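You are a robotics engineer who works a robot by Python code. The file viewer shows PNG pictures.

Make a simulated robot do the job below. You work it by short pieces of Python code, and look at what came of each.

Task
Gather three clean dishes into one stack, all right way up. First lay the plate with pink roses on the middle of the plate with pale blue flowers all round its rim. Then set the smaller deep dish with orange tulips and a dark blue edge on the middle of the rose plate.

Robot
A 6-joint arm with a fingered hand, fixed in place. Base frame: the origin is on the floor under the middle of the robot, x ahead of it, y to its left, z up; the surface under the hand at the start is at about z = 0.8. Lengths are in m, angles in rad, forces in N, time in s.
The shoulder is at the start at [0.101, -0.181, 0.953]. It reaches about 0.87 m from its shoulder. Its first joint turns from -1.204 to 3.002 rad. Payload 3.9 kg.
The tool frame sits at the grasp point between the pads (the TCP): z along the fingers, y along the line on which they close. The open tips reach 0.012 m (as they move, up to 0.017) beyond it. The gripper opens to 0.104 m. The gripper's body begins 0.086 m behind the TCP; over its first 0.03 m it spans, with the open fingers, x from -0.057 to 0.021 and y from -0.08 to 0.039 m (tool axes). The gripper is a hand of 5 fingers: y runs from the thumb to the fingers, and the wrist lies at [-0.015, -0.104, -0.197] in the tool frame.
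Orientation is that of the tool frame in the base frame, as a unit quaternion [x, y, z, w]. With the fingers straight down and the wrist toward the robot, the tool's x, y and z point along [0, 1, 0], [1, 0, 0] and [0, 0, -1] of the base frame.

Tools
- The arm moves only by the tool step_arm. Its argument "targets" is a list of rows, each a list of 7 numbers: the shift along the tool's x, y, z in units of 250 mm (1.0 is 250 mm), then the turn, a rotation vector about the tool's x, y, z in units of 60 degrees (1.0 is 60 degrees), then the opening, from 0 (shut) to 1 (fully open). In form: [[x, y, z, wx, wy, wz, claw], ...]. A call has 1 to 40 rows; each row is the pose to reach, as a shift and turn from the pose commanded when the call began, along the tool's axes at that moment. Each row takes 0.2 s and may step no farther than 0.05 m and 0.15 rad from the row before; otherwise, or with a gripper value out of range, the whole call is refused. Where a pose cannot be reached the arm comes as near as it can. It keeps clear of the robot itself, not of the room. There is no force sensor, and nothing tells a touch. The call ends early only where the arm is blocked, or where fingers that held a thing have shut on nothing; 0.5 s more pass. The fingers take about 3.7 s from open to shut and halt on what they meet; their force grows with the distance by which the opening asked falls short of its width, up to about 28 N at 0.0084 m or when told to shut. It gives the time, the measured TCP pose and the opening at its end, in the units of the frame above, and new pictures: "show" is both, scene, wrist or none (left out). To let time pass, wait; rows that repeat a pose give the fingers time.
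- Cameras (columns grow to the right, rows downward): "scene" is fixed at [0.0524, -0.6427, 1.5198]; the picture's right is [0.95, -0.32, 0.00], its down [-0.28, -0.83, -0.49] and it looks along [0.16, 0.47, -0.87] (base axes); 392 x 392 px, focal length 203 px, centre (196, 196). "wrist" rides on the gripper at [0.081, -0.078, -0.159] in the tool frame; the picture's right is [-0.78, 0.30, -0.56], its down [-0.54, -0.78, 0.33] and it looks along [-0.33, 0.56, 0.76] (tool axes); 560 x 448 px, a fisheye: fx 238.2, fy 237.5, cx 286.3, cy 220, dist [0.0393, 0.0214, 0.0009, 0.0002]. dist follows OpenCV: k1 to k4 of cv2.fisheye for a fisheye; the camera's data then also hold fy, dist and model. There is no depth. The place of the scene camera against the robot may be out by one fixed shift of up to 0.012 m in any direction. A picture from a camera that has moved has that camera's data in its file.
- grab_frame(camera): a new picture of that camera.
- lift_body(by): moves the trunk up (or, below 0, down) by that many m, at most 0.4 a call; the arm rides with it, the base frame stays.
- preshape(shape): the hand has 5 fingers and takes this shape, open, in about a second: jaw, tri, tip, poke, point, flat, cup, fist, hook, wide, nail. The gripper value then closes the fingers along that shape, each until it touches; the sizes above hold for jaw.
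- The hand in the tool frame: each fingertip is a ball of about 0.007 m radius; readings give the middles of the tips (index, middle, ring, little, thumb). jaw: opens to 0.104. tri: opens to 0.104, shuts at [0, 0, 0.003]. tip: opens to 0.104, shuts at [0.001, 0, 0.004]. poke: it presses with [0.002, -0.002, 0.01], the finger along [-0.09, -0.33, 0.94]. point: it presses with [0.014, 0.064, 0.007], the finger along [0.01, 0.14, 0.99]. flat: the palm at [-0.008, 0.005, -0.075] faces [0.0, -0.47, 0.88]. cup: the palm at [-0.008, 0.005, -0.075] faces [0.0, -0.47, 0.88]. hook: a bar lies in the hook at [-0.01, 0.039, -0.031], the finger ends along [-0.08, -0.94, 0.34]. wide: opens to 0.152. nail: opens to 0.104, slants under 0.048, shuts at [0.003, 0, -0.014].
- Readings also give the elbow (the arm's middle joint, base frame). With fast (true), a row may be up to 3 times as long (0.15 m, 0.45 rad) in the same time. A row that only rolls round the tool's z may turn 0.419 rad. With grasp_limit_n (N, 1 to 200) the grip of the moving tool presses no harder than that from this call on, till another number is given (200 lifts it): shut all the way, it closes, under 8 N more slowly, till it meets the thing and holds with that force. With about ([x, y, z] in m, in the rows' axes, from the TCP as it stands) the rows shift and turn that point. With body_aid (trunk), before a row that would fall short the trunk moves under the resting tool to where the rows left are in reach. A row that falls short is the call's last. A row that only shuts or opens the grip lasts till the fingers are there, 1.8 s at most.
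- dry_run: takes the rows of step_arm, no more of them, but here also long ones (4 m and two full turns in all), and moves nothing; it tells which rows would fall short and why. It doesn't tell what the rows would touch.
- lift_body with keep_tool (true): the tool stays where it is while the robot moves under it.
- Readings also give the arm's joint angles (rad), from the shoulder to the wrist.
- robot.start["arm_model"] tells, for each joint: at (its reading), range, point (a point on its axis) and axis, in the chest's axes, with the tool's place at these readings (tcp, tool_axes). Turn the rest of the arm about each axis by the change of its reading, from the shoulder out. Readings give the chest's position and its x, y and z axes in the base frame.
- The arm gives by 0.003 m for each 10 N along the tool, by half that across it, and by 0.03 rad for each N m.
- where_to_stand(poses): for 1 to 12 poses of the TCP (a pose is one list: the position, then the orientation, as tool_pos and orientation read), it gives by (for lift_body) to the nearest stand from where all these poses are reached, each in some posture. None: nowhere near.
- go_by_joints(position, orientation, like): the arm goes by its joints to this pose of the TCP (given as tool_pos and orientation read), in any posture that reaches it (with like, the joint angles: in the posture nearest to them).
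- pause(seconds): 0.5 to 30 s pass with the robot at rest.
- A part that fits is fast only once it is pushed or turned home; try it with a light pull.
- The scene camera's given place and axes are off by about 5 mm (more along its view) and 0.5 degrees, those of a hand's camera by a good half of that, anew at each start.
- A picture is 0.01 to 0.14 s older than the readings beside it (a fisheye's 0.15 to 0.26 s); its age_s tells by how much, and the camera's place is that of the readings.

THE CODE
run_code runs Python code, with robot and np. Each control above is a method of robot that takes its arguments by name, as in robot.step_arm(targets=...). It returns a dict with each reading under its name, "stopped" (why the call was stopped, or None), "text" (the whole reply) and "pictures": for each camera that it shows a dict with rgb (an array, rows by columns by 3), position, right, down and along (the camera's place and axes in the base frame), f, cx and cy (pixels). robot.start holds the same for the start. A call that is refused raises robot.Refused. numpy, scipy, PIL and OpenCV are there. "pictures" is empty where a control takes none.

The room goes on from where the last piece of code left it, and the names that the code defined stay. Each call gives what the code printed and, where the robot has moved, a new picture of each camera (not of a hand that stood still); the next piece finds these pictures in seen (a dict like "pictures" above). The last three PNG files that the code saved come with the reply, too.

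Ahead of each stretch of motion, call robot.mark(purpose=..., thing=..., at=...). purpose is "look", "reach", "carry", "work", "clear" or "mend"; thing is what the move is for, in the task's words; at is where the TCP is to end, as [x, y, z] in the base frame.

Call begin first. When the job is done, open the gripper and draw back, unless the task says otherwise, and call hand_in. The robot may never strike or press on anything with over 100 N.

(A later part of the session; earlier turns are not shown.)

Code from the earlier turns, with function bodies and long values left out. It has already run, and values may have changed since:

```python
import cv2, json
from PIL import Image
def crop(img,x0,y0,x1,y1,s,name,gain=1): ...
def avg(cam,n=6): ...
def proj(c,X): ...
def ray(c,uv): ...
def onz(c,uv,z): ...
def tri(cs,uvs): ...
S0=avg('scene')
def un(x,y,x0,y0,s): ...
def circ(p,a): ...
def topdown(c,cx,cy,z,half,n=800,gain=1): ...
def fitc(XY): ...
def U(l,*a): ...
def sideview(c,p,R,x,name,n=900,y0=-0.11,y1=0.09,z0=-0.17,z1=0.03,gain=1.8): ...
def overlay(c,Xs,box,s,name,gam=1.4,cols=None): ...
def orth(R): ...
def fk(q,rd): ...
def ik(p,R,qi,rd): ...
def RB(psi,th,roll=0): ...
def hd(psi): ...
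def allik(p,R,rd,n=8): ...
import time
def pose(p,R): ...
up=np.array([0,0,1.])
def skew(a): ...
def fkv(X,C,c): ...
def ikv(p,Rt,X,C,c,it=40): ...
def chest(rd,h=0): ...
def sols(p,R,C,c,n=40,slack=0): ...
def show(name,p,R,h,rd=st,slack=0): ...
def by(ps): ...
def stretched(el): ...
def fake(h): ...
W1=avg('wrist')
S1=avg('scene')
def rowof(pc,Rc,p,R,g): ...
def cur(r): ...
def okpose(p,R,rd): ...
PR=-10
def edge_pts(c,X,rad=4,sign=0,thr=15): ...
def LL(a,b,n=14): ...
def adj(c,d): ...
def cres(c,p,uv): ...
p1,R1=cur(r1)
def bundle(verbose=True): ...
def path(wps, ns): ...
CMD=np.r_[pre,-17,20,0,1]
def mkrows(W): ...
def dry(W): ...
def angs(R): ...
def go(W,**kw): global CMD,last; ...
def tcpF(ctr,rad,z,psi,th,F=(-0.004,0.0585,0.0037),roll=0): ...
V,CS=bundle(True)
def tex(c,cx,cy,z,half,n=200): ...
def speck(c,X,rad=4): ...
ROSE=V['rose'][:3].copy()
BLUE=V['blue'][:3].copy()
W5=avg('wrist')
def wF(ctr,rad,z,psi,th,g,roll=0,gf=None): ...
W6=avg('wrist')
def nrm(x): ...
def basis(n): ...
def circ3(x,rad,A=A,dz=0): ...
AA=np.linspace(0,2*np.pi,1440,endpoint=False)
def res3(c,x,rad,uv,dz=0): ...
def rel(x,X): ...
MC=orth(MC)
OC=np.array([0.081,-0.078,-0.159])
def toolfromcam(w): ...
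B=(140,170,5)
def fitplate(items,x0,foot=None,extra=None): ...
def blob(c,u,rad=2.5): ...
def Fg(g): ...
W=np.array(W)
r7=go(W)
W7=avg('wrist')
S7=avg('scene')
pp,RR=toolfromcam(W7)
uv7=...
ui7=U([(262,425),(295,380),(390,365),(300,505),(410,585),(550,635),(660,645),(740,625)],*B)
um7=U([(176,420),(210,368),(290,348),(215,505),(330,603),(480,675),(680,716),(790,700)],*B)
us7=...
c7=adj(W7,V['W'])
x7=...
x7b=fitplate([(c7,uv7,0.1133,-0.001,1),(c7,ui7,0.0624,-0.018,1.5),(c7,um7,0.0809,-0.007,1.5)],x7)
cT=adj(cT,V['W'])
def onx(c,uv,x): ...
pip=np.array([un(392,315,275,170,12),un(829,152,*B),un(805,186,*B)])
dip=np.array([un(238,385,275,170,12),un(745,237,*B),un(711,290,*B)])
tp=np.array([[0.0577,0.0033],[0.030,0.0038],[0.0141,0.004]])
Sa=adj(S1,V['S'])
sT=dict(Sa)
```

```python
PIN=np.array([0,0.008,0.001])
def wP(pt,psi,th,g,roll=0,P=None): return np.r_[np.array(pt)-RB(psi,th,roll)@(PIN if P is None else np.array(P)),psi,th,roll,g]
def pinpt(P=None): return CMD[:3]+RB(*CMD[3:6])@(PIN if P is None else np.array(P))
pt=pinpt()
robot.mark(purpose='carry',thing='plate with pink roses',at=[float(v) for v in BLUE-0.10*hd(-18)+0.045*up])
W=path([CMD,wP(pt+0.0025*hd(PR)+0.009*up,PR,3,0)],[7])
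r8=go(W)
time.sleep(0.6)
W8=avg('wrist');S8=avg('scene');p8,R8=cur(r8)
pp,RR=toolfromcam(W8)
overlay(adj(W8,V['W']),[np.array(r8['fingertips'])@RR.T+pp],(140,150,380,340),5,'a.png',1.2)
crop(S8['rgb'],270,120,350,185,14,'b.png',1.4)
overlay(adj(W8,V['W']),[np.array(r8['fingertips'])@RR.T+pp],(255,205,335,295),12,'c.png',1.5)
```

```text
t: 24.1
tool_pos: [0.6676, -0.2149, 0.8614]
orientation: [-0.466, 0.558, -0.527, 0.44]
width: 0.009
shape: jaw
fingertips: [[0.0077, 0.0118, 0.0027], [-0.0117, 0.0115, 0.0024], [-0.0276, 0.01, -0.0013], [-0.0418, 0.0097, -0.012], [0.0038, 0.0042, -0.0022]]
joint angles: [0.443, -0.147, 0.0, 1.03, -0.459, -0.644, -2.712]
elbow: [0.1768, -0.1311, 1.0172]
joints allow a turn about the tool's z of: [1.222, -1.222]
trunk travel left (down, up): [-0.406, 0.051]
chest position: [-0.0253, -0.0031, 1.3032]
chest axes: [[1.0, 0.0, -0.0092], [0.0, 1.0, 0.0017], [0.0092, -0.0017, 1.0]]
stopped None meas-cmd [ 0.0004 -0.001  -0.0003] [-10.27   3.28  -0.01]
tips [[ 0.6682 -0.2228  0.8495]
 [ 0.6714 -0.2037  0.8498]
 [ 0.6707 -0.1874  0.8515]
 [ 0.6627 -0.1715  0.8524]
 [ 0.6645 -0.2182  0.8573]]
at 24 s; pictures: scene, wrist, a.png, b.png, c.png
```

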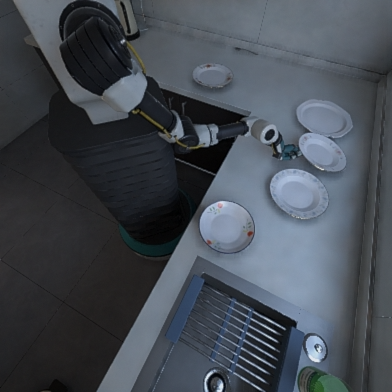

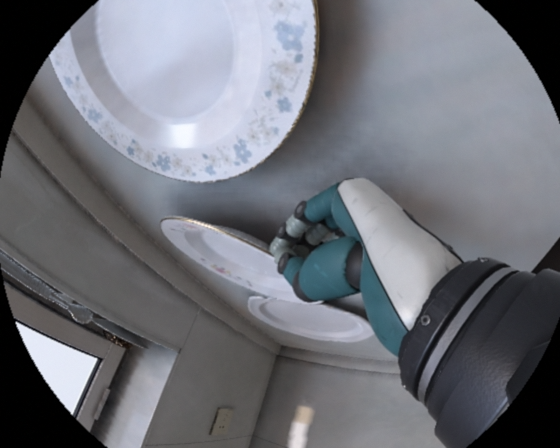

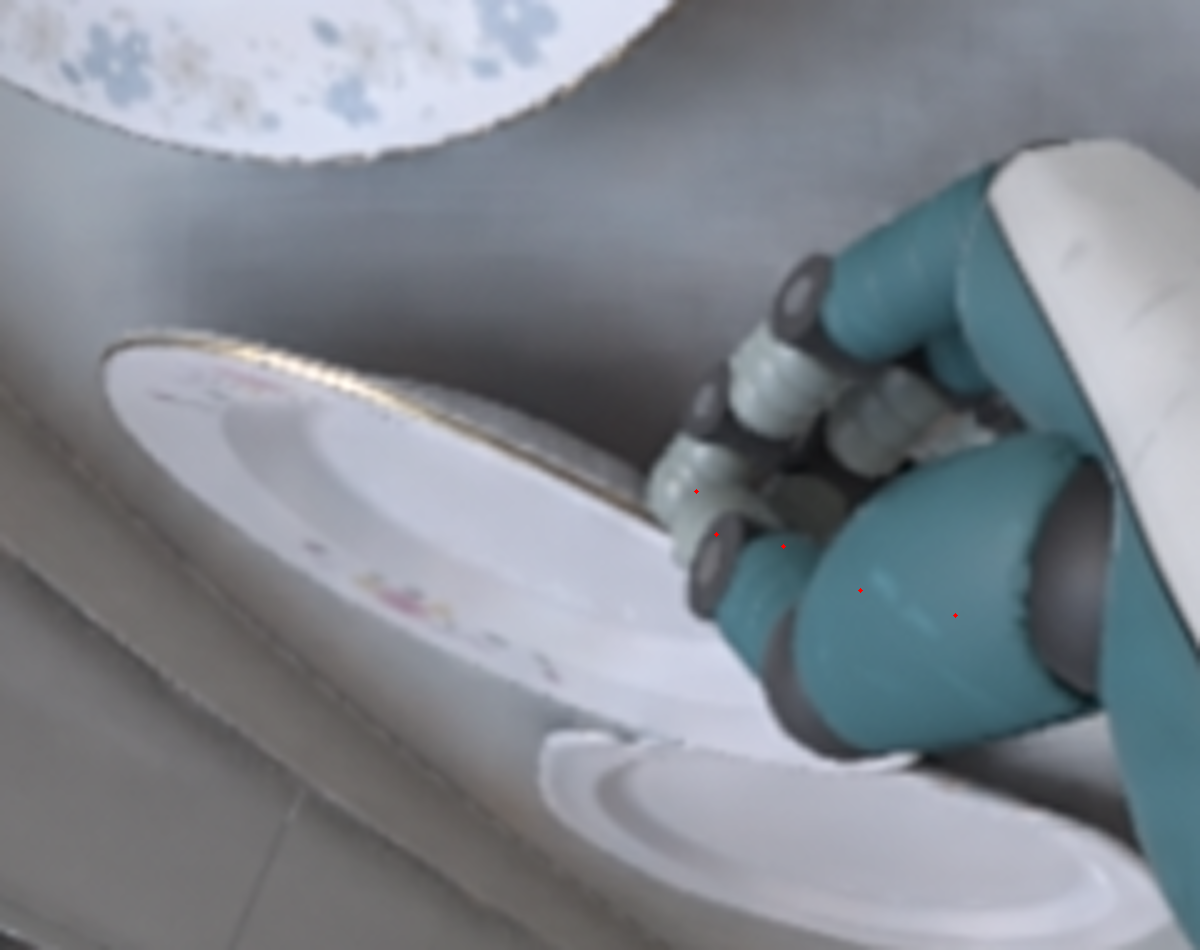

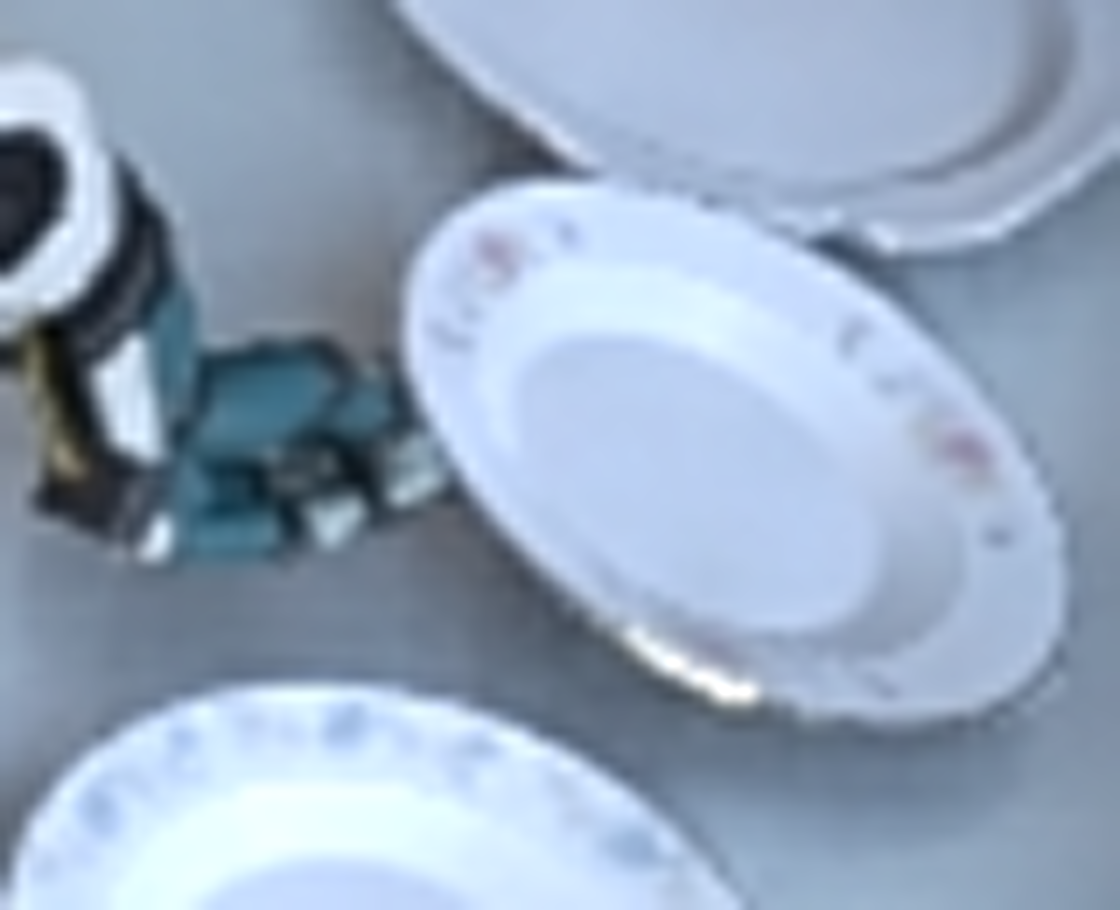

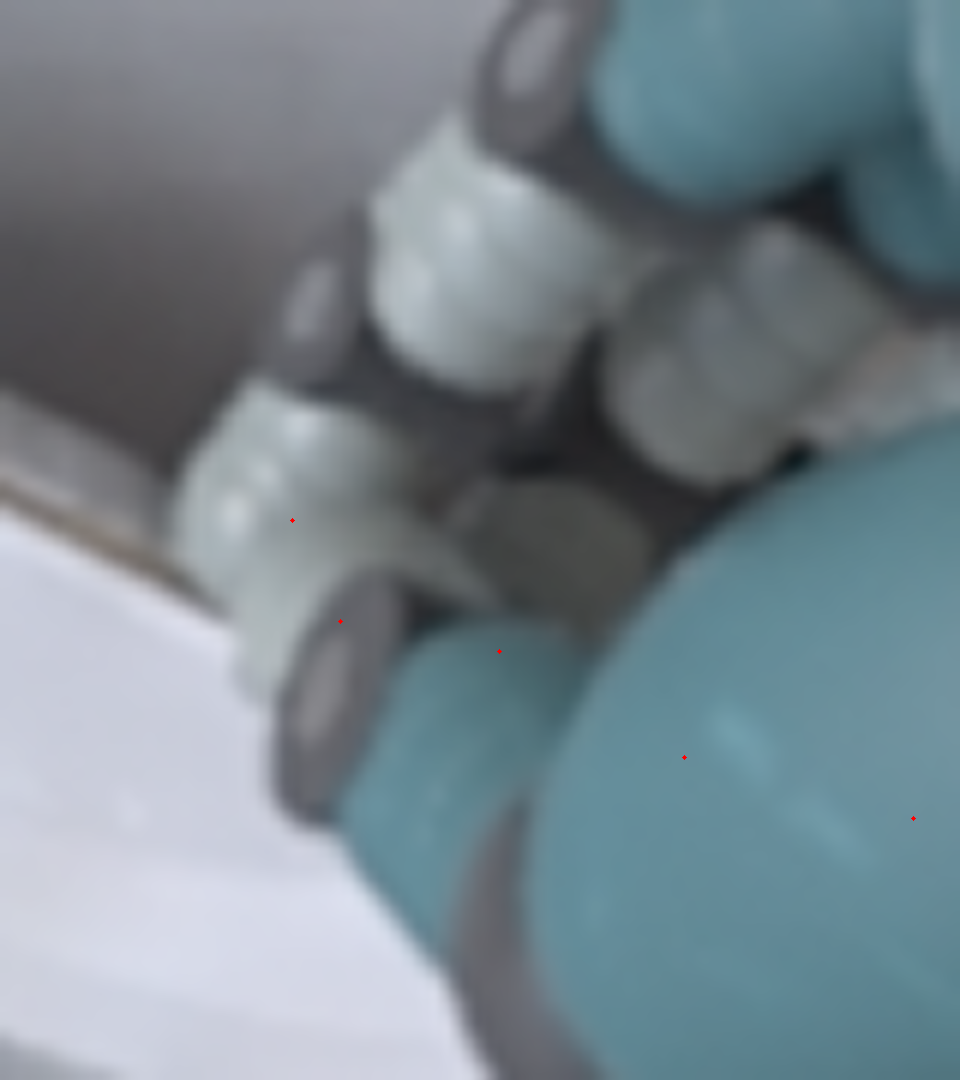

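```python
W8=avg('wrist');S8=avg('scene');pp,RR=toolfromcam(W8)
print(robot.dry_run(targets=[[0,0,0,0,0,0,0]])['text'])
B8=(140,150,5)
uv8=U([(101,370),(115,343),(165,329),(250,345),(350,380),(470,432),(570,476),(650,515),(125,430),(220,515),(350,602),(480,672),(620,730),(750,762),(860,772),(915,760)],*B8)
um8=U([(222,425),(240,402),(290,397),(260,485),(350,548),(450,602)],*B8)
us8=U([(402,320),(430,230),(490,188),(560,177),(720,212),(880,300),(1000,420),(1068,560),(1045,660),(980,708),(890,724),(590,610),(490,510),(425,410)],270,120,14)
c8=adj(W8,V['W'])
x8=fitplate([(c8,uv8,0.1133,-0.001,1),(c8,um8,0.0809,-0.007,1.5),(CS['S'],us8,0.1133,0,0.5)],x7,foot=(0.06,0.0272,0.8005))
print(rel(x8,np.array(r8['fingertips'])@RR.T+pp)-[0.1133,0])
x8b=fitplate([(c8,uv8,0.1133,-0.001,1),(c8,um8,0.0809,-0.007,1.5),(CS['S'],us8,0.1133,0,0.5)],x7)
print(rel(x8b,np.array(r8['fingertips'])@RR.T+pp)-[0.1133,0])
overlay(c8,[circ3(x8,0.1133),circ3(x8,0.062,dz=-0.027),circ3(x8,0.082,dz=-0.011)],(140,150,380,340),5,'a.png',1.6)
im=topdown(adj(S8,V['S']),0.78,-0.2,0.825,0.32,900,1.4);Image.fromarray(im).save('b.png')
im=topdown(CS['W1'],0.78,-0.2,0.825,0.32,900,1.2).copy()
for X in circ3(x8,0.1133): cv2.circle(im,(int((-0.2+0.32-X[1])/0.64*899),int((0.78+0.32-X[0])/0.64*899)),2,(255,0,0),-1)
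Image.fromarray(im).save('c.png')
```

```text
every row is in reach
fingertips at the last pose, as now bent (base frame): [[0.668, -0.222, 0.851], [0.672, -0.203, 0.851], [0.671, -0.186, 0.852], [0.662, -0.17, 0.852], [0.664, -0.216, 0.858]]
plate [ 0.7802 -0.2317  0.8384] tilt 10.3 toward az -9 rms 0.78
[[-0.0006 -0.0093]
 [-0.0002 -0.009 ]
 [ 0.006  -0.0079]
 [ 0.02   -0.0089]
 [ 0.005  -0.0024]]
plate [ 0.7795 -0.2316  0.8389] tilt 10.2 toward az -9 rms 0.77
[[-0.0013 -0.0096]
 [-0.0009 -0.0092]
 [ 0.0054 -0.0081]
 [ 0.0194 -0.0091]
 [ 0.0042 -0.0026]]
at 24 s; pictures: scene, wrist, a.png, b.png, c.png
```

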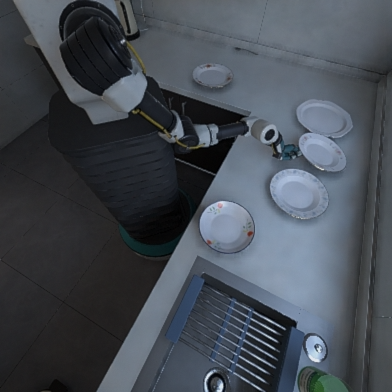

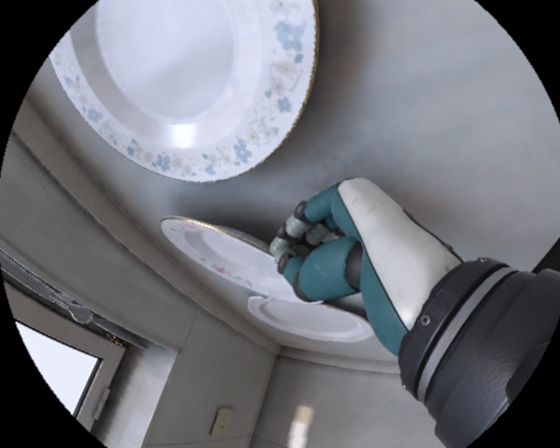

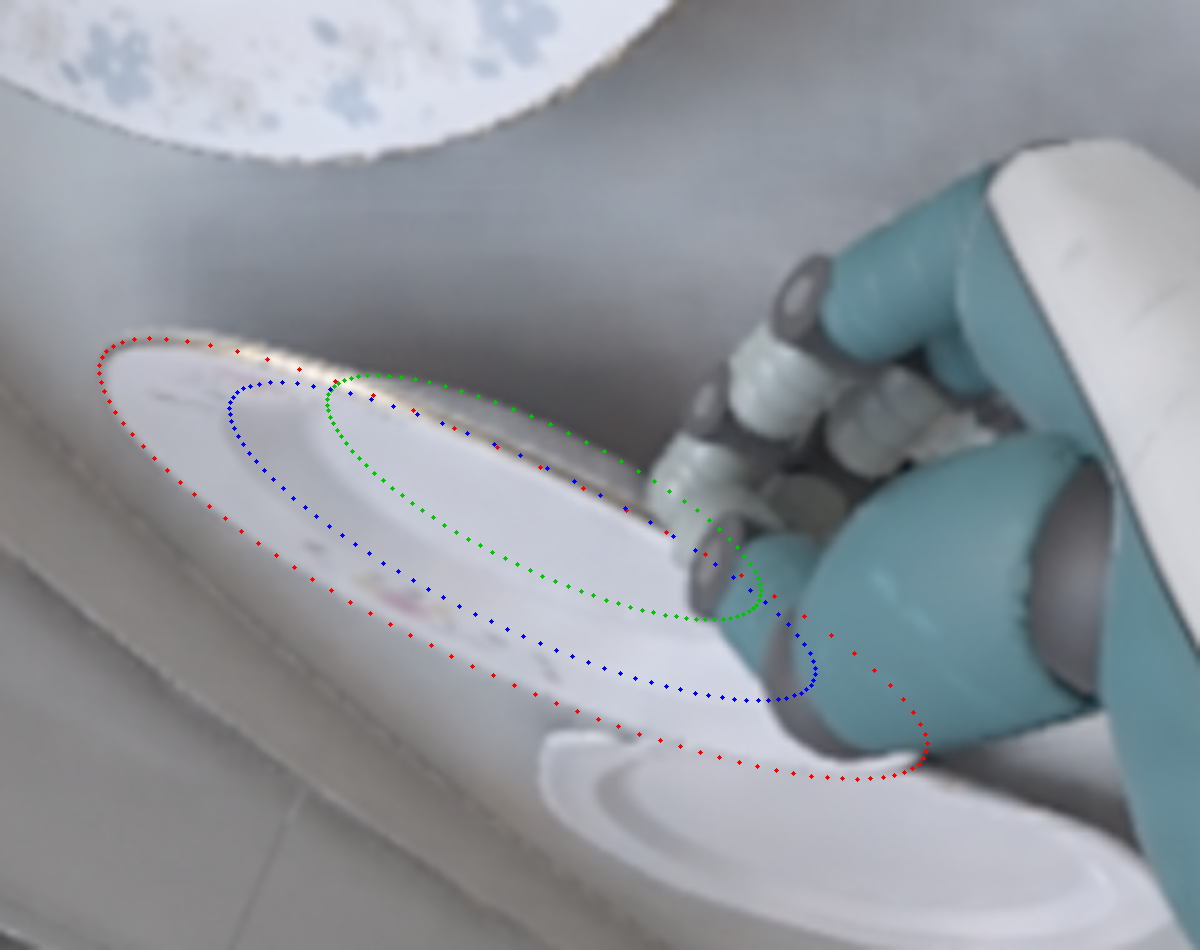

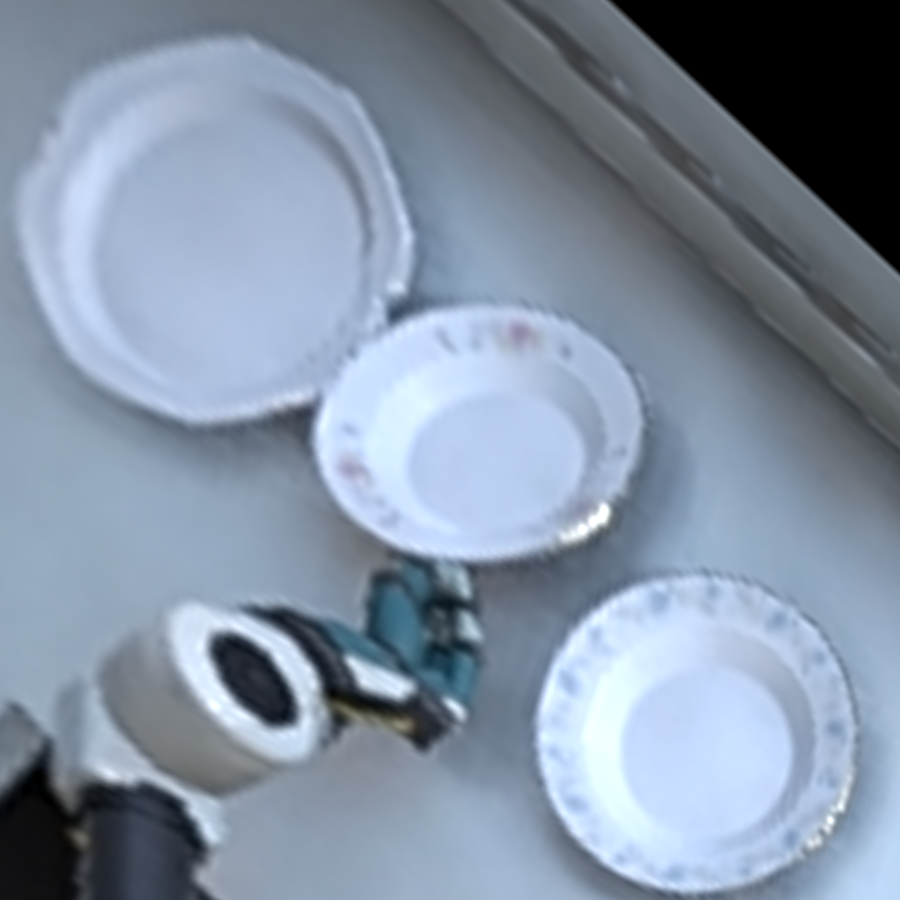

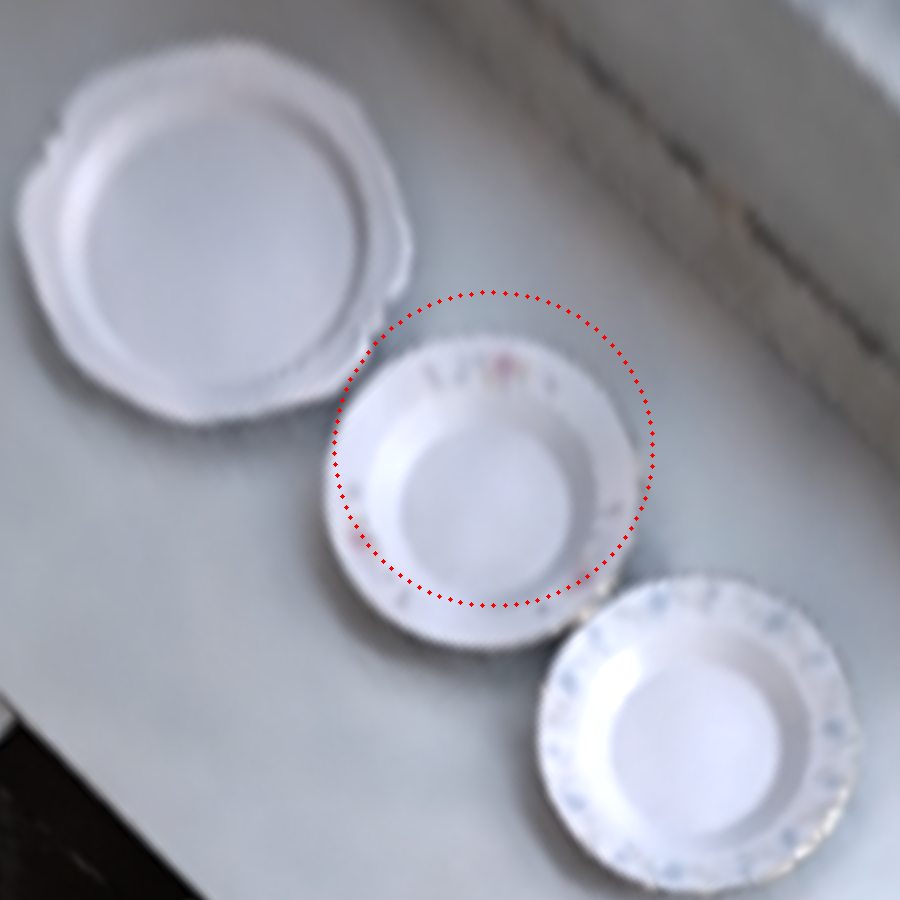

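```python
ims=[]
for z in (0.815,0.822,0.829):
    row=[]
    for c in (CS['W0'],CS['W1'],adj(W5,V['W']),adj(S0,V['S'])):
        im=topdown(c,0.9,-0.08,z,0.2,300,1.2).copy()
        for X in circ3(x8,0.1133): cv2.circle(im,(int((-0.08+0.2-X[1])/0.4*299),int((0.9+0.2-X[0])/0.4*299)),1,(255,0,0),-1)
        row.append(im)
    ims.append(np.hstack(row))
Image.fromarray(np.vstack(ims)).save('a.png')
RC=np.array([0.776,-0.231,0.8277])
for az,psi,th,g,z in [(-5,-23,38,0.4,0.809),(-5,-23,22,0.4,0.82),(-10,-10,38,0.4,0.809),(-10,-28,38,0.4,0.809),(-5,-6,20,0.3,0.83),(-5,-8,-10,0,0.89)]:
    for rad in (0.115,0.087):
        w=wF(RC-rad*hd(az),0,z,psi,th,g)
        print(az,psi,th,rad,w[:3],okpose(w[:3],RB(*w[3:6]),r8),by([pose(w[:3],RB(*w[3:6]))]))
        for h in (0,-0.1): show('   h%.1f'%h,w[:3],RB(*w[3:6]),h,r8)
```

```text
-5 -23 38 0.115 [ 0.673  -0.2302  0.8333] direct -0.2
   h-0.1 [ 0.9  -0.11  0.8  -0.19 -1.47 -2.66] marg 0.29 elb [ 0.29 -0.15  1.02] w [ 0.6  -0.18  1.04]
-5 -23 38 0.087 [ 0.7009 -0.2327  0.8333] NO -0.2
   h-0.1 [ 1.08 -0.1   0.44 -0.17 -1.29 -2.63] marg 0.30 elb [ 0.32 -0.15  1.07] w [ 0.62 -0.18  1.04]
-5 -23 22 0.115 [ 0.6663 -0.2274  0.8473] direct -0.2
   h0.0 [ 0.66 -0.15  0.8  -0.42 -1.   -2.53] marg 0.25 elb [ 0.24 -0.13  1.06] w [ 0.54 -0.16  1.02]
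   h-0.1 [ 0.67 -0.17  1.12 -0.39 -1.31 -2.66] marg 0.23 elb [ 0.24 -0.12  0.97] w [ 0.54 -0.16  1.02]
-5 -23 22 0.087 [ 0.6942 -0.2298  0.8473] direct -0.2
   h0.0 [ 0.82 -0.13  0.52 -0.43 -0.88 -2.47] marg 0.27 elb [ 0.27 -0.14  1.1 ] w [ 0.57 -0.16  1.02]
   h-0.1 [ 0.78 -0.15  0.94 -0.37 -1.23 -2.62] marg 0.25 elb [ 0.26 -0.13  0.99] w [ 0.57 -0.16  1.02]
-10 -10 38 0.115 [ 0.6761 -0.2174  0.8333] direct -0.2
   h0.0 [ 0.94 -0.09  0.39 -0.13 -1.08 -2.86] marg 0.15 elb [ 0.3  -0.15  1.13] w [ 0.59 -0.19  1.04]
   h-0.1 [ 0.87 -0.1   0.87 -0.13 -1.48 -2.9 ] marg 0.10 elb [ 0.28 -0.15  1.01] w [ 0.59 -0.19  1.04]
-10 -10 38 0.087 [ 0.7037 -0.2223  0.8333] NO -0.2
   h-0.1 [ 1.03 -0.09  0.57 -0.11 -1.34 -2.89] marg 0.11 elb [ 0.31 -0.15  1.06] w [ 0.62 -0.19  1.04]
-10 -28 38 0.115 [ 0.6735 -0.2213  0.8333] direct -0.2
   h-0.1 [ 0.93 -0.14  0.74 -0.23 -1.45 -2.55] marg 0.27 elb [ 0.29 -0.14  1.03] w [ 0.6  -0.17  1.04]
-10 -28 38 0.087 [ 0.701  -0.2261  0.8333] NO -0.2
   h-0.1 [ 1.15 -0.12  0.3  -0.2  -1.23 -2.51] marg 0.26 elb [ 0.32 -0.14  1.1 ] w [ 0.63 -0.17  1.04]
-5 -6 20 0.115 [ 0.6653 -0.2254  0.8527] direct -0.1
   h0.0 [ 0.56 -0.09  1.02 -0.18 -1.01 -2.96] marg 0.04 elb [ 0.21 -0.15  1.04] w [ 0.52 -0.19  1.02]
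-5 -6 20 0.087 [ 0.6932 -0.2278  0.8527] direct -0.1
   h0.0 [ 0.68 -0.08  0.81 -0.17 -0.92 -2.94] marg 0.06 elb [ 0.24 -0.15  1.07] w [ 0.55 -0.2   1.02]
   h-0.1 [ 0.69 -0.1   1.14 -0.16 -1.25 -2.99] marg 0.01 elb [ 0.24 -0.15  0.97] w [ 0.55 -0.2   1.02]
-5 -8 -10 0.115 [ 0.656  -0.2242  0.8967] direct -0.1
   h0.0 [ 0.33 -0.12  1.14 -0.55 -0.41 -2.65] marg 0.28 elb [ 0.14 -0.14  1.  ] w [ 0.45 -0.18  0.97]
   h-0.1 [ 0.35 -0.16  1.49 -0.36 -0.74 -2.92] marg 0.08 elb [ 0.15 -0.13  0.91] w [ 0.45 -0.18  0.97]
-5 -8 -10 0.087 [ 0.6839 -0.2267  0.8967] direct -0.1
   h0.0 [ 0.43 -0.1   0.98 -0.61 -0.35 -2.56] marg 0.30 elb [ 0.17 -0.15  1.02] w [ 0.48 -0.18  0.97]
   h-0.1 [ 0.43 -0.14  1.36 -0.36 -0.7  -2.88] marg 0.12 elb [ 0.17 -0.14  0.92] w [ 0.48 -0.18  0.97]
at 24 s; pictures: scene, wrist, a.png
```

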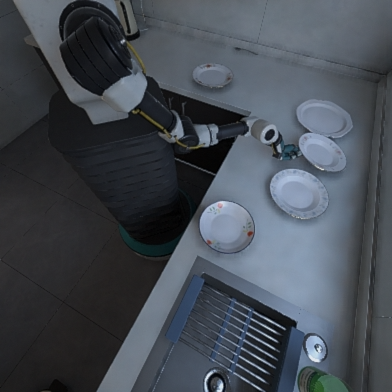

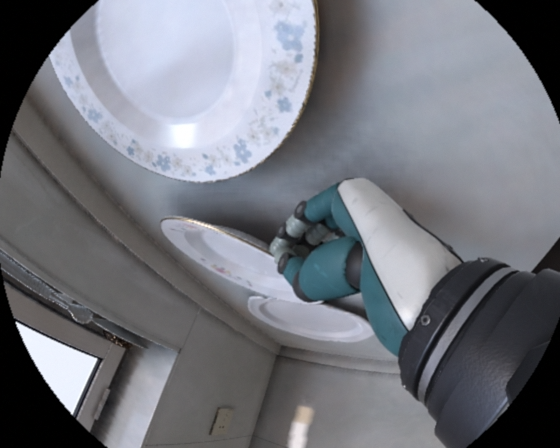

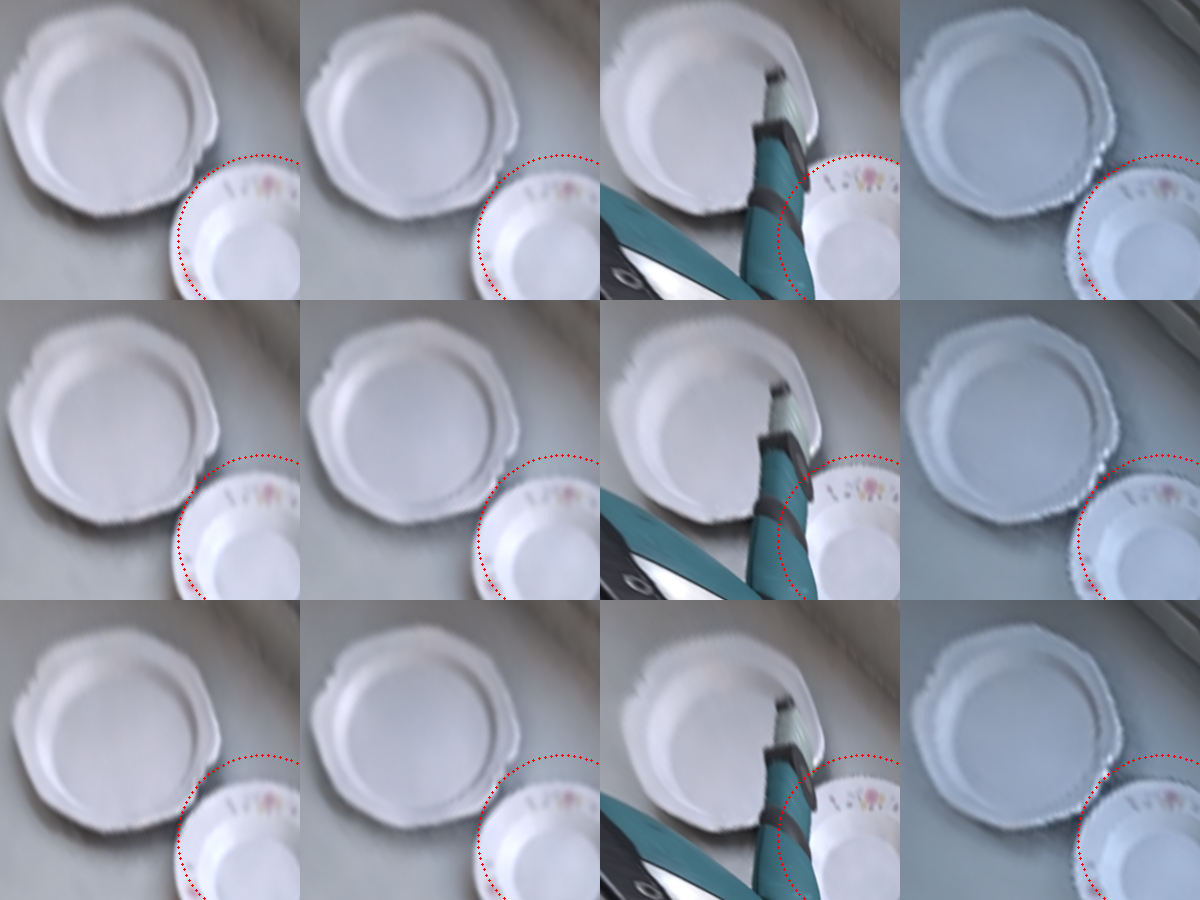

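```python
FC=np.array([-0.003,0.0116,0.0025])
t8=pinpt(FC);print(t8)
e1=t8-0.010*hd(-10);e1[2]=0.8205
w1=wP(e1,-10,40,0,P=FC)
S_=path([[0],[1]],[11])[:,0]
W=np.array([wP(t8+(e1-t8)*s,-10,3+37*s,0,P=FC) for s in S_])
dry(W)
robot.mark(purpose='mend',thing='plate with pink roses',at=[float(v) for v in w1[:3]])
r9=go(W)
time.sleep(0.6)
W9=avg('wrist');S9=avg('scene');p9,R9=cur(r9)
pp,RR=toolfromcam(W9)
overlay(adj(W9,V['W']),[np.array(r9['fingertips'])@RR.T+pp],(100,170,380,400),4,'a.png',1.2)
crop(S9['rgb'],270,120,350,185,14,'b.png',1.4)
```

```text
[ 0.6696 -0.2113  0.85  ]
every row is in reach
fingertips at the last pose, as now bent (base frame): [[0.659, -0.221, 0.821], [0.662, -0.201, 0.821], [0.662, -0.185, 0.824], [0.657, -0.169, 0.831], [0.659, -0.216, 0.83]]
t: 26.9
tool_pos: [0.6655, -0.2137, 0.8331]
orientation: [-0.578, 0.69, -0.333, 0.279]
width: 0.0
shape: jaw
fingertips: [[0.0067, 0.0082, 0.0036], [-0.0108, 0.0083, 0.0027], [-0.0271, 0.0038, 0.0009], [-0.0421, 0.0061, -0.013], [-0.0004, 0.0016, 0.0016]]
joint angles: [0.855, -0.101, 0.0, 0.579, -0.14, -1.185, -2.864]
elbow: [0.28, -0.1457, 1.1078]
joints allow a turn about the tool's z of: [2.618, -0.524]
trunk travel left (down, up): [-0.407, 0.051]
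chest position: [-0.025, -0.0031, 1.3032]
chest axes: [[1.0, 0.0, -0.0094], [0.0, 1.0, 0.0017], [0.0094, -0.0017, 1.0]]
stopped in row 10: the held thing left the tool; the commanded pose is now the measured one
stopped stopped in row 10: the held thing left the tool; the commanded pose is now the measured one meas-cmd [ 0.0008 -0.0002  0.0021] [-10.09  38.47   0.  ]
tips [[ 0.6621 -0.2199  0.8244]
 [ 0.6644 -0.2025  0.8249]
 [ 0.6686 -0.1867  0.8296]
 [ 0.6591 -0.1698  0.8364]
 [ 0.6658 -0.2134  0.8309]]
at 27 s; pictures: scene, wrist, a.png, b.png
```

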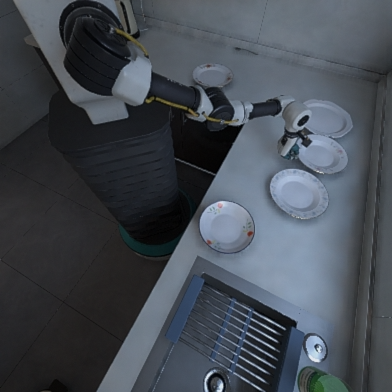

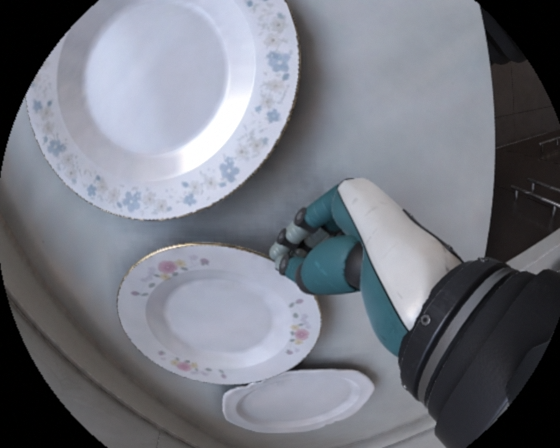

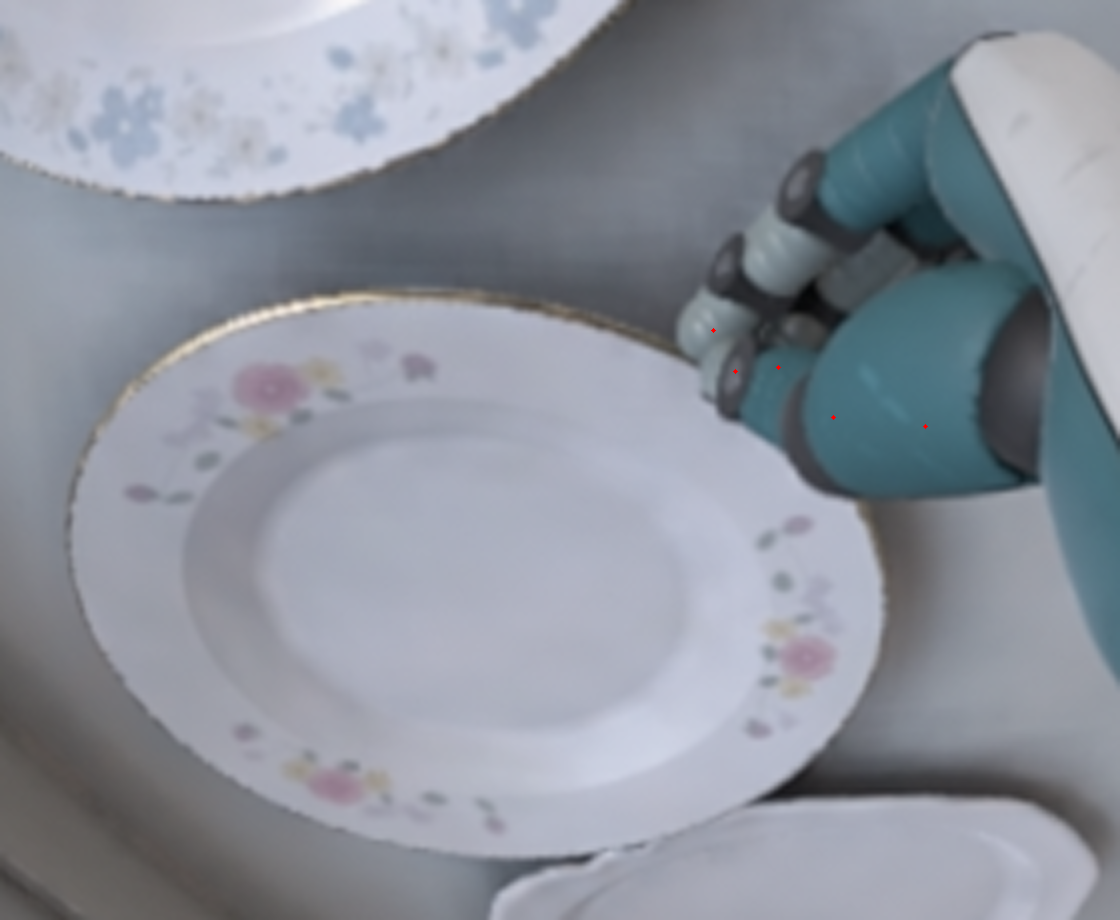

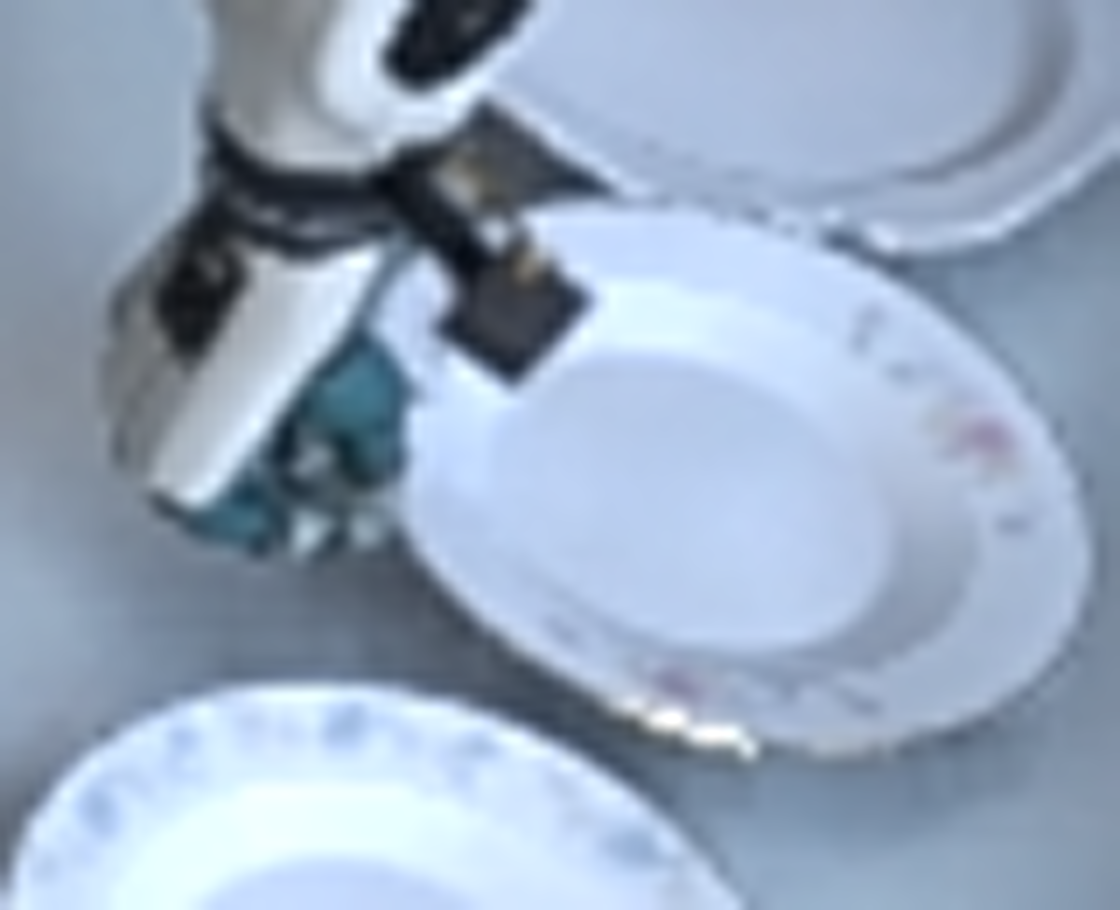

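```python
B9=(100,170,4)
uv9=U([(66,535),(95,430),(180,342),(300,298),(420,288),(560,305),(680,348),(872,520),(888,600),(865,700),(790,785),(660,842),(520,859),(370,838),(220,770),(110,660)],*B9)
um9=U([(181,570),(215,475),(310,415),(430,397),(220,665),(340,755),(520,794),(660,768),(755,640)],*B9)
ui9=U([(258,565),(295,480),(420,436),(300,650),(400,712),(520,730),(640,695),(690,610),(640,510)],*B9)
us9=U([(640,205),(800,235),(950,320),(1050,430),(1094,560),(1060,670),(970,735),(860,755),(560,660),(450,570),(378,310)],270,120,14)
c9=adj(W9,V['W'])
x9=fitplate([(c9,uv9,0.1133,-0.001,1),(c9,um9,0.0809,-0.007,1.5),(c9,ui9,0.0624,-0.018,1.5),(CS['S'],us9,0.1133,0,0.5)],x7)
print(rel(x9,np.array(r9['fingertips'])@RR.T+pp)-[0.1133,0])
print(fitc(onz(c9,uv9,0.8267)),fitc(onz(CS['S'],us9,0.8277)))
CMD=np.r_[p9,angs(R9),0]
RC=np.r_[fitc(onz(c9,uv9,0.8267))[:2]*0.5+0.5*fitc(onz(CS['S'],us9,0.8277))[:2],0.8277];print(RC)
AZ=-10;PS=-26
w=wF(RC-0.130*hd(AZ),0,0.822,PS,38,0.42)
W=path([CMD,np.r_[CMD[:3]-0.006*hd(AZ)+0.002*up,-13,38,0,0.08],w],[3,6]);print(w)
dry(W)
for h in (0,-0.08,-0.1):
    show('a%.2f'%h,w[:3],RB(*w[3:6]),h,r9)
    w2=wF(RC-0.088*hd(AZ),0,0.809,PS,38,0.42);show('b%.2f'%h,w2[:3],RB(*w2[3:6]),h,r9)
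```

```text
plate [ 0.7805 -0.233   0.8282] tilt 0.9 toward az -62 rms 0.77
[[ 0.0056 -0.0051]
 [ 0.0065 -0.0049]
 [ 0.0075 -0.0005]
 [ 0.0233  0.0061]
 [ 0.0029  0.0012]]
[ 0.781  -0.2313  0.1137  0.0009] [ 0.7832 -0.2316  0.1118  0.002 ]
[ 0.7821 -0.2314  0.8277]
[  0.6657  -0.219    0.8471 -26.      38.       0.       0.42  ]
every row is in reach
fingertips at the last pose, as now bent (base frame): [[0.662, -0.225, 0.839], [0.669, -0.208, 0.84], [0.677, -0.193, 0.844], [0.673, -0.176, 0.85], [0.666, -0.218, 0.846]]
a0.00 [ 0.92 -0.13  0.47 -0.23 -1.17 -2.53] marg 0.28 elb [ 0.29 -0.14  1.13] w [ 0.59 -0.17  1.05]
a-0.08 [ 0.88 -0.14  0.82 -0.22 -1.47 -2.6 ] marg 0.26 elb [ 0.28 -0.14  1.03] w [ 0.59 -0.17  1.05]
a-0.10 [ 0.89 -0.14  0.87 -0.22 -1.53 -2.61] marg 0.26 elb [ 0.28 -0.14  1.02] w [ 0.59 -0.17  1.05]
at 27 s; pictures: scene, wrist
```

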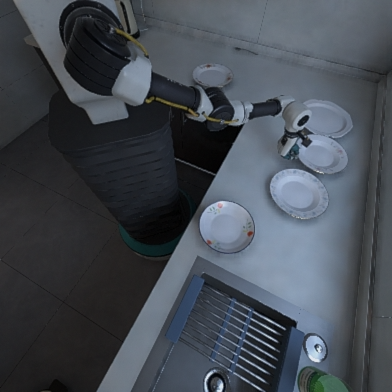

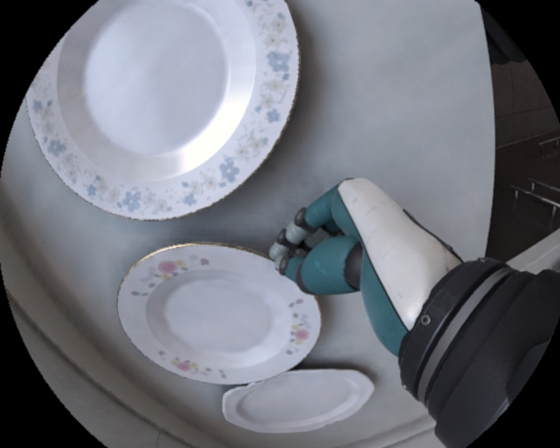

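```python
for AZ_,PS_,th in [(-10,-26,38),(-10,-24,36),(-5,-21,38),(-5,-21,36),(0,-16,38)]:
    w2=wF(RC-0.088*hd(AZ_),0,0.809,PS_,th,0.42);print(AZ_,PS_,th,w2[:3])
    dry([w2])
    for h in (-0.1,-0.12,-0.15,-0.18): show('   b%.2f'%h,w2[:3],RB(*w2[3:6]),h,r9)
for h in (-0.12,-0.15):
  for psi,th,z in [(-10,20,0.85),(-6,20,0.85),(-10,0,0.87),(-10,-12,0.91)]:
    show('c%.2f %d %d'%(h,psi,th),np.array([0.70,-0.222,z]),RB(psi,th),h,r9,slack=0.1)
  for psi,th,z in [(-22,-12,0.91),(-22,0,0.87),(-22,35,0.86)]:
    show('blue%.2f %d %d'%(h,psi,th),np.r_[(BLUE-0.09*hd(psi))[:2],z],RB(psi,th),h,r9,slack=0.1)
```

```text
-10 -26 38 [ 0.7071 -0.2263  0.8341]
would fall short: row 1 (row 1: the arm is stretched; short by 0.031 m and 0.192 rad; the last pose is in reach with the trunk moved by -0.15 m; with body_aid the robot looks for a place from which the rows are in reach)
fingertips at the last pose, as now bent (base frame): [[0.703, -0.232, 0.826], [0.71, -0.215, 0.827], [0.718, -0.2, 0.831], [0.714, -0.183, 0.838], [0.708, -0.225, 0.833]]
   b-0.12 [ 1.16 -0.11  0.36 -0.19 -1.29 -2.56] marg 0.29 elb [ 0.33 -0.14  1.08] w [ 0.63 -0.17  1.04]
   b-0.15 [ 1.14 -0.11  0.5  -0.19 -1.41 -2.58] marg 0.29 elb [ 0.32 -0.14  1.04] w [ 0.63 -0.17  1.04]
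   b-0.18 [ 1.15 -0.12  0.58 -0.18 -1.5  -2.6 ] marg 0.28 elb [ 0.32 -0.14  1.01] w [ 0.63 -0.17  1.04]
-10 -24 36 [ 0.7066 -0.2255  0.8346]
would fall short: row 1 (row 1: the arm is stretched; short by 0.028 m and 0.157 rad; the last pose is in reach with the trunk moved by -0.15 m; with body_aid the robot looks for a place from which the rows are in reach)
fingertips at the last pose, as now bent (base frame): [[0.703, -0.231, 0.827], [0.71, -0.215, 0.827], [0.717, -0.199, 0.832], [0.712, -0.182, 0.838], [0.707, -0.225, 0.833]]
   b-0.10 [ 1.09 -0.11  0.42 -0.21 -1.25 -2.59] marg 0.29 elb [ 0.32 -0.14  1.08] w [ 0.62 -0.17  1.03]
   b-0.12 [ 1.07 -0.12  0.52 -0.2  -1.33 -2.61] marg 0.28 elb [ 0.32 -0.14  1.05] w [ 0.62 -0.17  1.03]
   b-0.15 [ 1.07 -0.12  0.62 -0.2  -1.43 -2.62] marg 0.28 elb [ 0.32 -0.14  1.02] w [ 0.62 -0.17  1.03]
   b-0.18 [ 1.09 -0.12  0.68 -0.2  -1.51 -2.64] marg 0.28 elb [ 0.32 -0.14  1.  ] w [ 0.62 -0.17  1.03]
-5 -21 38 [ 0.7069 -0.2328  0.8341]
would fall short: row 1 (row 1: the arm is stretched; short by 0.031 m and 0.122 rad; the last pose is in reach with the trunk moved by -0.15 m; with body_aid the robot looks for a place from which the rows are in reach)
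fingertips at the last pose, as now bent (base frame): [[0.703, -0.239, 0.826], [0.709, -0.222, 0.827], [0.716, -0.206, 0.831], [0.71, -0.189, 0.838], [0.707, -0.232, 0.833]]
   b-0.10 [ 1.13 -0.09  0.35 -0.16 -1.24 -2.67] marg 0.31 elb [ 0.32 -0.15  1.09] w [ 0.63 -0.19  1.04]
   b-0.12 [ 1.11 -0.09  0.47 -0.16 -1.34 -2.68] marg 0.31 elb [ 0.32 -0.15  1.06] w [ 0.63 -0.19  1.04]
   b-0.15 [ 1.1  -0.09  0.58 -0.15 -1.44 -2.69] marg 0.31 elb [ 0.32 -0.15  1.03] w [ 0.63 -0.19  1.04]
   b-0.18 [ 1.12 -0.1   0.65 -0.15 -1.52 -2.71] marg 0.30 elb [ 0.32 -0.15  1.  ] w [ 0.63 -0.19  1.04]
-5 -21 36 [ 0.7061 -0.2325  0.8346]
would fall short: row 1 (row 1: the arm is stretched; short by 0.028 m and 0.122 rad; the last pose is in reach with the trunk moved by -0.15 m; with body_aid the robot looks for a place from which the rows are in reach)
fingertips at the last pose, as now bent (base frame): [[0.703, -0.239, 0.827], [0.708, -0.222, 0.827], [0.715, -0.206, 0.832], [0.709, -0.189, 0.838], [0.707, -0.232, 0.833]]
   b-0.10 [ 1.05 -0.1   0.5  -0.18 -1.28 -2.67] marg 0.30 elb [ 0.31 -0.15  1.06] w [ 0.62 -0.18  1.03]
   b-0.12 [ 1.05 -0.1   0.58 -0.18 -1.35 -2.68] marg 0.30 elb [ 0.31 -0.15  1.04] w [ 0.62 -0.18  1.03]
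   b-0.15 [ 1.05 -0.1   0.67 -0.18 -1.44 -2.7 ] marg 0.30 elb [ 0.31 -0.15  1.01] w [ 0.62 -0.18  1.03]
   b-0.18 [ 1.07 -0.1   0.73 -0.18 -1.52 -2.71] marg 0.29 elb [ 0.32 -0.15  0.99] w [ 0.62 -0.18  1.03]
0 -16 38 [ 0.7073 -0.2394  0.8341]
would fall short: row 1 (row 1: the arm is stretched; short by 0.032 m and 0.07 rad; the last pose is in reach with the trunk moved by -0.15 m; with body_aid the robot looks for a place from which the rows are in reach)
fingertips at the last pose, as now bent (base frame): [[0.704, -0.246, 0.826], [0.708, -0.228, 0.827], [0.714, -0.212, 0.831], [0.707, -0.195, 0.838], [0.708, -0.238, 0.833]]
   b-0.10 [ 1.09 -0.07  0.44 -0.12 -1.28 -2.78] marg 0.22 elb [ 0.32 -0.16  1.08] w [ 0.62 -0.2   1.04]
   b-0.12 [ 1.08 -0.07  0.54 -0.12 -1.36 -2.79] marg 0.21 elb [ 0.32 -0.16  1.05] w [ 0.62 -0.2   1.04]
   b-0.15 [ 1.08 -0.07  0.63 -0.12 -1.46 -2.8 ] marg 0.20 elb [ 0.32 -0.16  1.02] w [ 0.62 -0.2   1.04]
   b-0.18 [ 1.1  -0.07  0.7  -0.12 -1.54 -2.81] marg 0.19 elb [ 0.32 -0.16  1.  ] w [ 0.62 -0.2   1.04]
c-0.12 -10 20 [ 0.74 -0.13  1.1  -0.23 -1.27 -2.91] marg 0.10 elb [ 0.25 -0.14  0.96] w [ 0.56 -0.18  1.02]
c-0.12 -6 20 [ 0.73 -0.11  1.13 -0.17 -1.28 -2.99] marg 0.01 elb [ 0.25 -0.15  0.96] w [ 0.55 -0.19  1.02]
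c-0.12 -10 0 [ 0.55 -0.15  1.26 -0.36 -0.91 -2.87] marg 0.14 elb [ 0.21 -0.13  0.92] w [ 0.51 -0.17  0.97]
c-0.12 -10 -12 [ 0.49 -0.16  1.32 -0.45 -0.71 -2.82] marg 0.18 elb [ 0.19 -0.13  0.91] w [ 0.49 -0.17  0.97]
blue-0.12 -22 -12 [-0.06  0.05  2.05 -0.41 -0.94 -2.67] marg 0.33 elb [ 0.02 -0.2   0.85] w [ 0.3  -0.25  0.97]
blue-0.12 -22 -12 [-1.2   2.5   2.11 -0.11 -1.34 -0.26] marg -0.05 elb [ 0.27 -0.38  1.25] w [ 0.3  -0.25  0.97]
blue-0.12 -22 0 [-0.01  0.07  2.03 -0.28 -1.15 -2.73] marg 0.27 elb [ 0.04 -0.2   0.85] w [ 0.32 -0.25  0.97]
blue-0.12 -22 0 [-1.18  2.51  2.08 -0.04 -1.09 -0.29] marg -0.03 elb [ 0.27 -0.38  1.26] w [ 0.32 -0.26  0.97]
blue-0.12 -22 35 [ 0.35  0.18  1.9   0.07 -1.95 -2.76] marg 0.06 elb [ 0.15 -0.24  0.89] w [ 0.41 -0.29  1.06]
blue-0.12 -22 35 [ 0.36  0.61  1.78 -2.64  1.81  0.46] marg 0.20 elb [ 0.13 -0.37  0.94] w [ 0.41 -0.29  1.06]
blue-0.12 -22 35 [-0.92  2.57  2.04  0.88 -0.37 -1.04] marg -0.00 elb [ 0.25 -0.36  1.33] w [ 0.41 -0.29  1.06]
blue-0.12 -22 35 [-0.95  2.64  1.68 -1.15  0.28  1.  ] marg -0.07 elb [ 0.27 -0.34  1.33] w [ 0.41 -0.29  1.06]
c-0.15 -10 20 [ 0.76 -0.13  1.16 -0.23 -1.35 -2.92] marg 0.08 elb [ 0.26 -0.14  0.93] w [ 0.56 -0.18  1.02]
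c-0.15 -6 20 [ 0.75 -0.11  1.18 -0.17 -1.36 -3.  ] marg 0.00 elb [ 0.26 -0.15  0.93] w [ 0.55 -0.19  1.02]
c-0.15 -10 0 [ 0.57 -0.16  1.33 -0.35 -0.99 -2.9 ] marg 0.10 elb [ 0.21 -0.13  0.89] w [ 0.51 -0.17  0.97]
c-0.15 -10 -12 [ 0.52 -0.17  1.39 -0.42 -0.8  -2.87] marg 0.13 elb [ 0.2  -0.12  0.88] w [ 0.49 -0.17  0.97]
blue-0.15 -22 -12 [-0.01  0.05  2.12 -0.38 -1.04 -2.72] marg 0.28 elb [ 0.04 -0.2   0.82] w [ 0.3  -0.25  0.97]
blue-0.15 -22 -12 [-1.1   2.45  2.18 -0.1  -1.32 -0.35] marg 0.05 elb [ 0.25 -0.39  1.24] w [ 0.3  -0.25  0.97]
blue-0.15 -22 0 [ 0.03  0.07  2.09 -0.27 -1.26 -2.76] marg 0.24 elb [ 0.05 -0.21  0.82] w [ 0.32 -0.25  0.97]
blue-0.15 -22 0 [-1.08  2.45  2.15 -0.01 -1.08 -0.38] marg 0.07 elb [ 0.25 -0.39  1.25] w [ 0.32 -0.26  0.97]
blue-0.15 -22 35 [ 0.41  0.19  1.93  0.09 -2.04 -2.76] marg -0.03 elb [ 0.17 -0.24  0.87] w [ 0.41 -0.29  1.06]
blue-0.15 -22 35 [ 0.41  0.63  1.8  -2.61  1.88  0.47] marg 0.13 elb [ 0.15 -0.38  0.92] w [ 0.41 -0.29  1.06]
blue-0.15 -22 35 [-0.83  2.57  2.09  1.03 -0.39 -1.17] marg -0.01 elb [ 0.24 -0.36  1.32] w [ 0.41 -0.29  1.06]
at 27 s; pictures: scene, wrist
```

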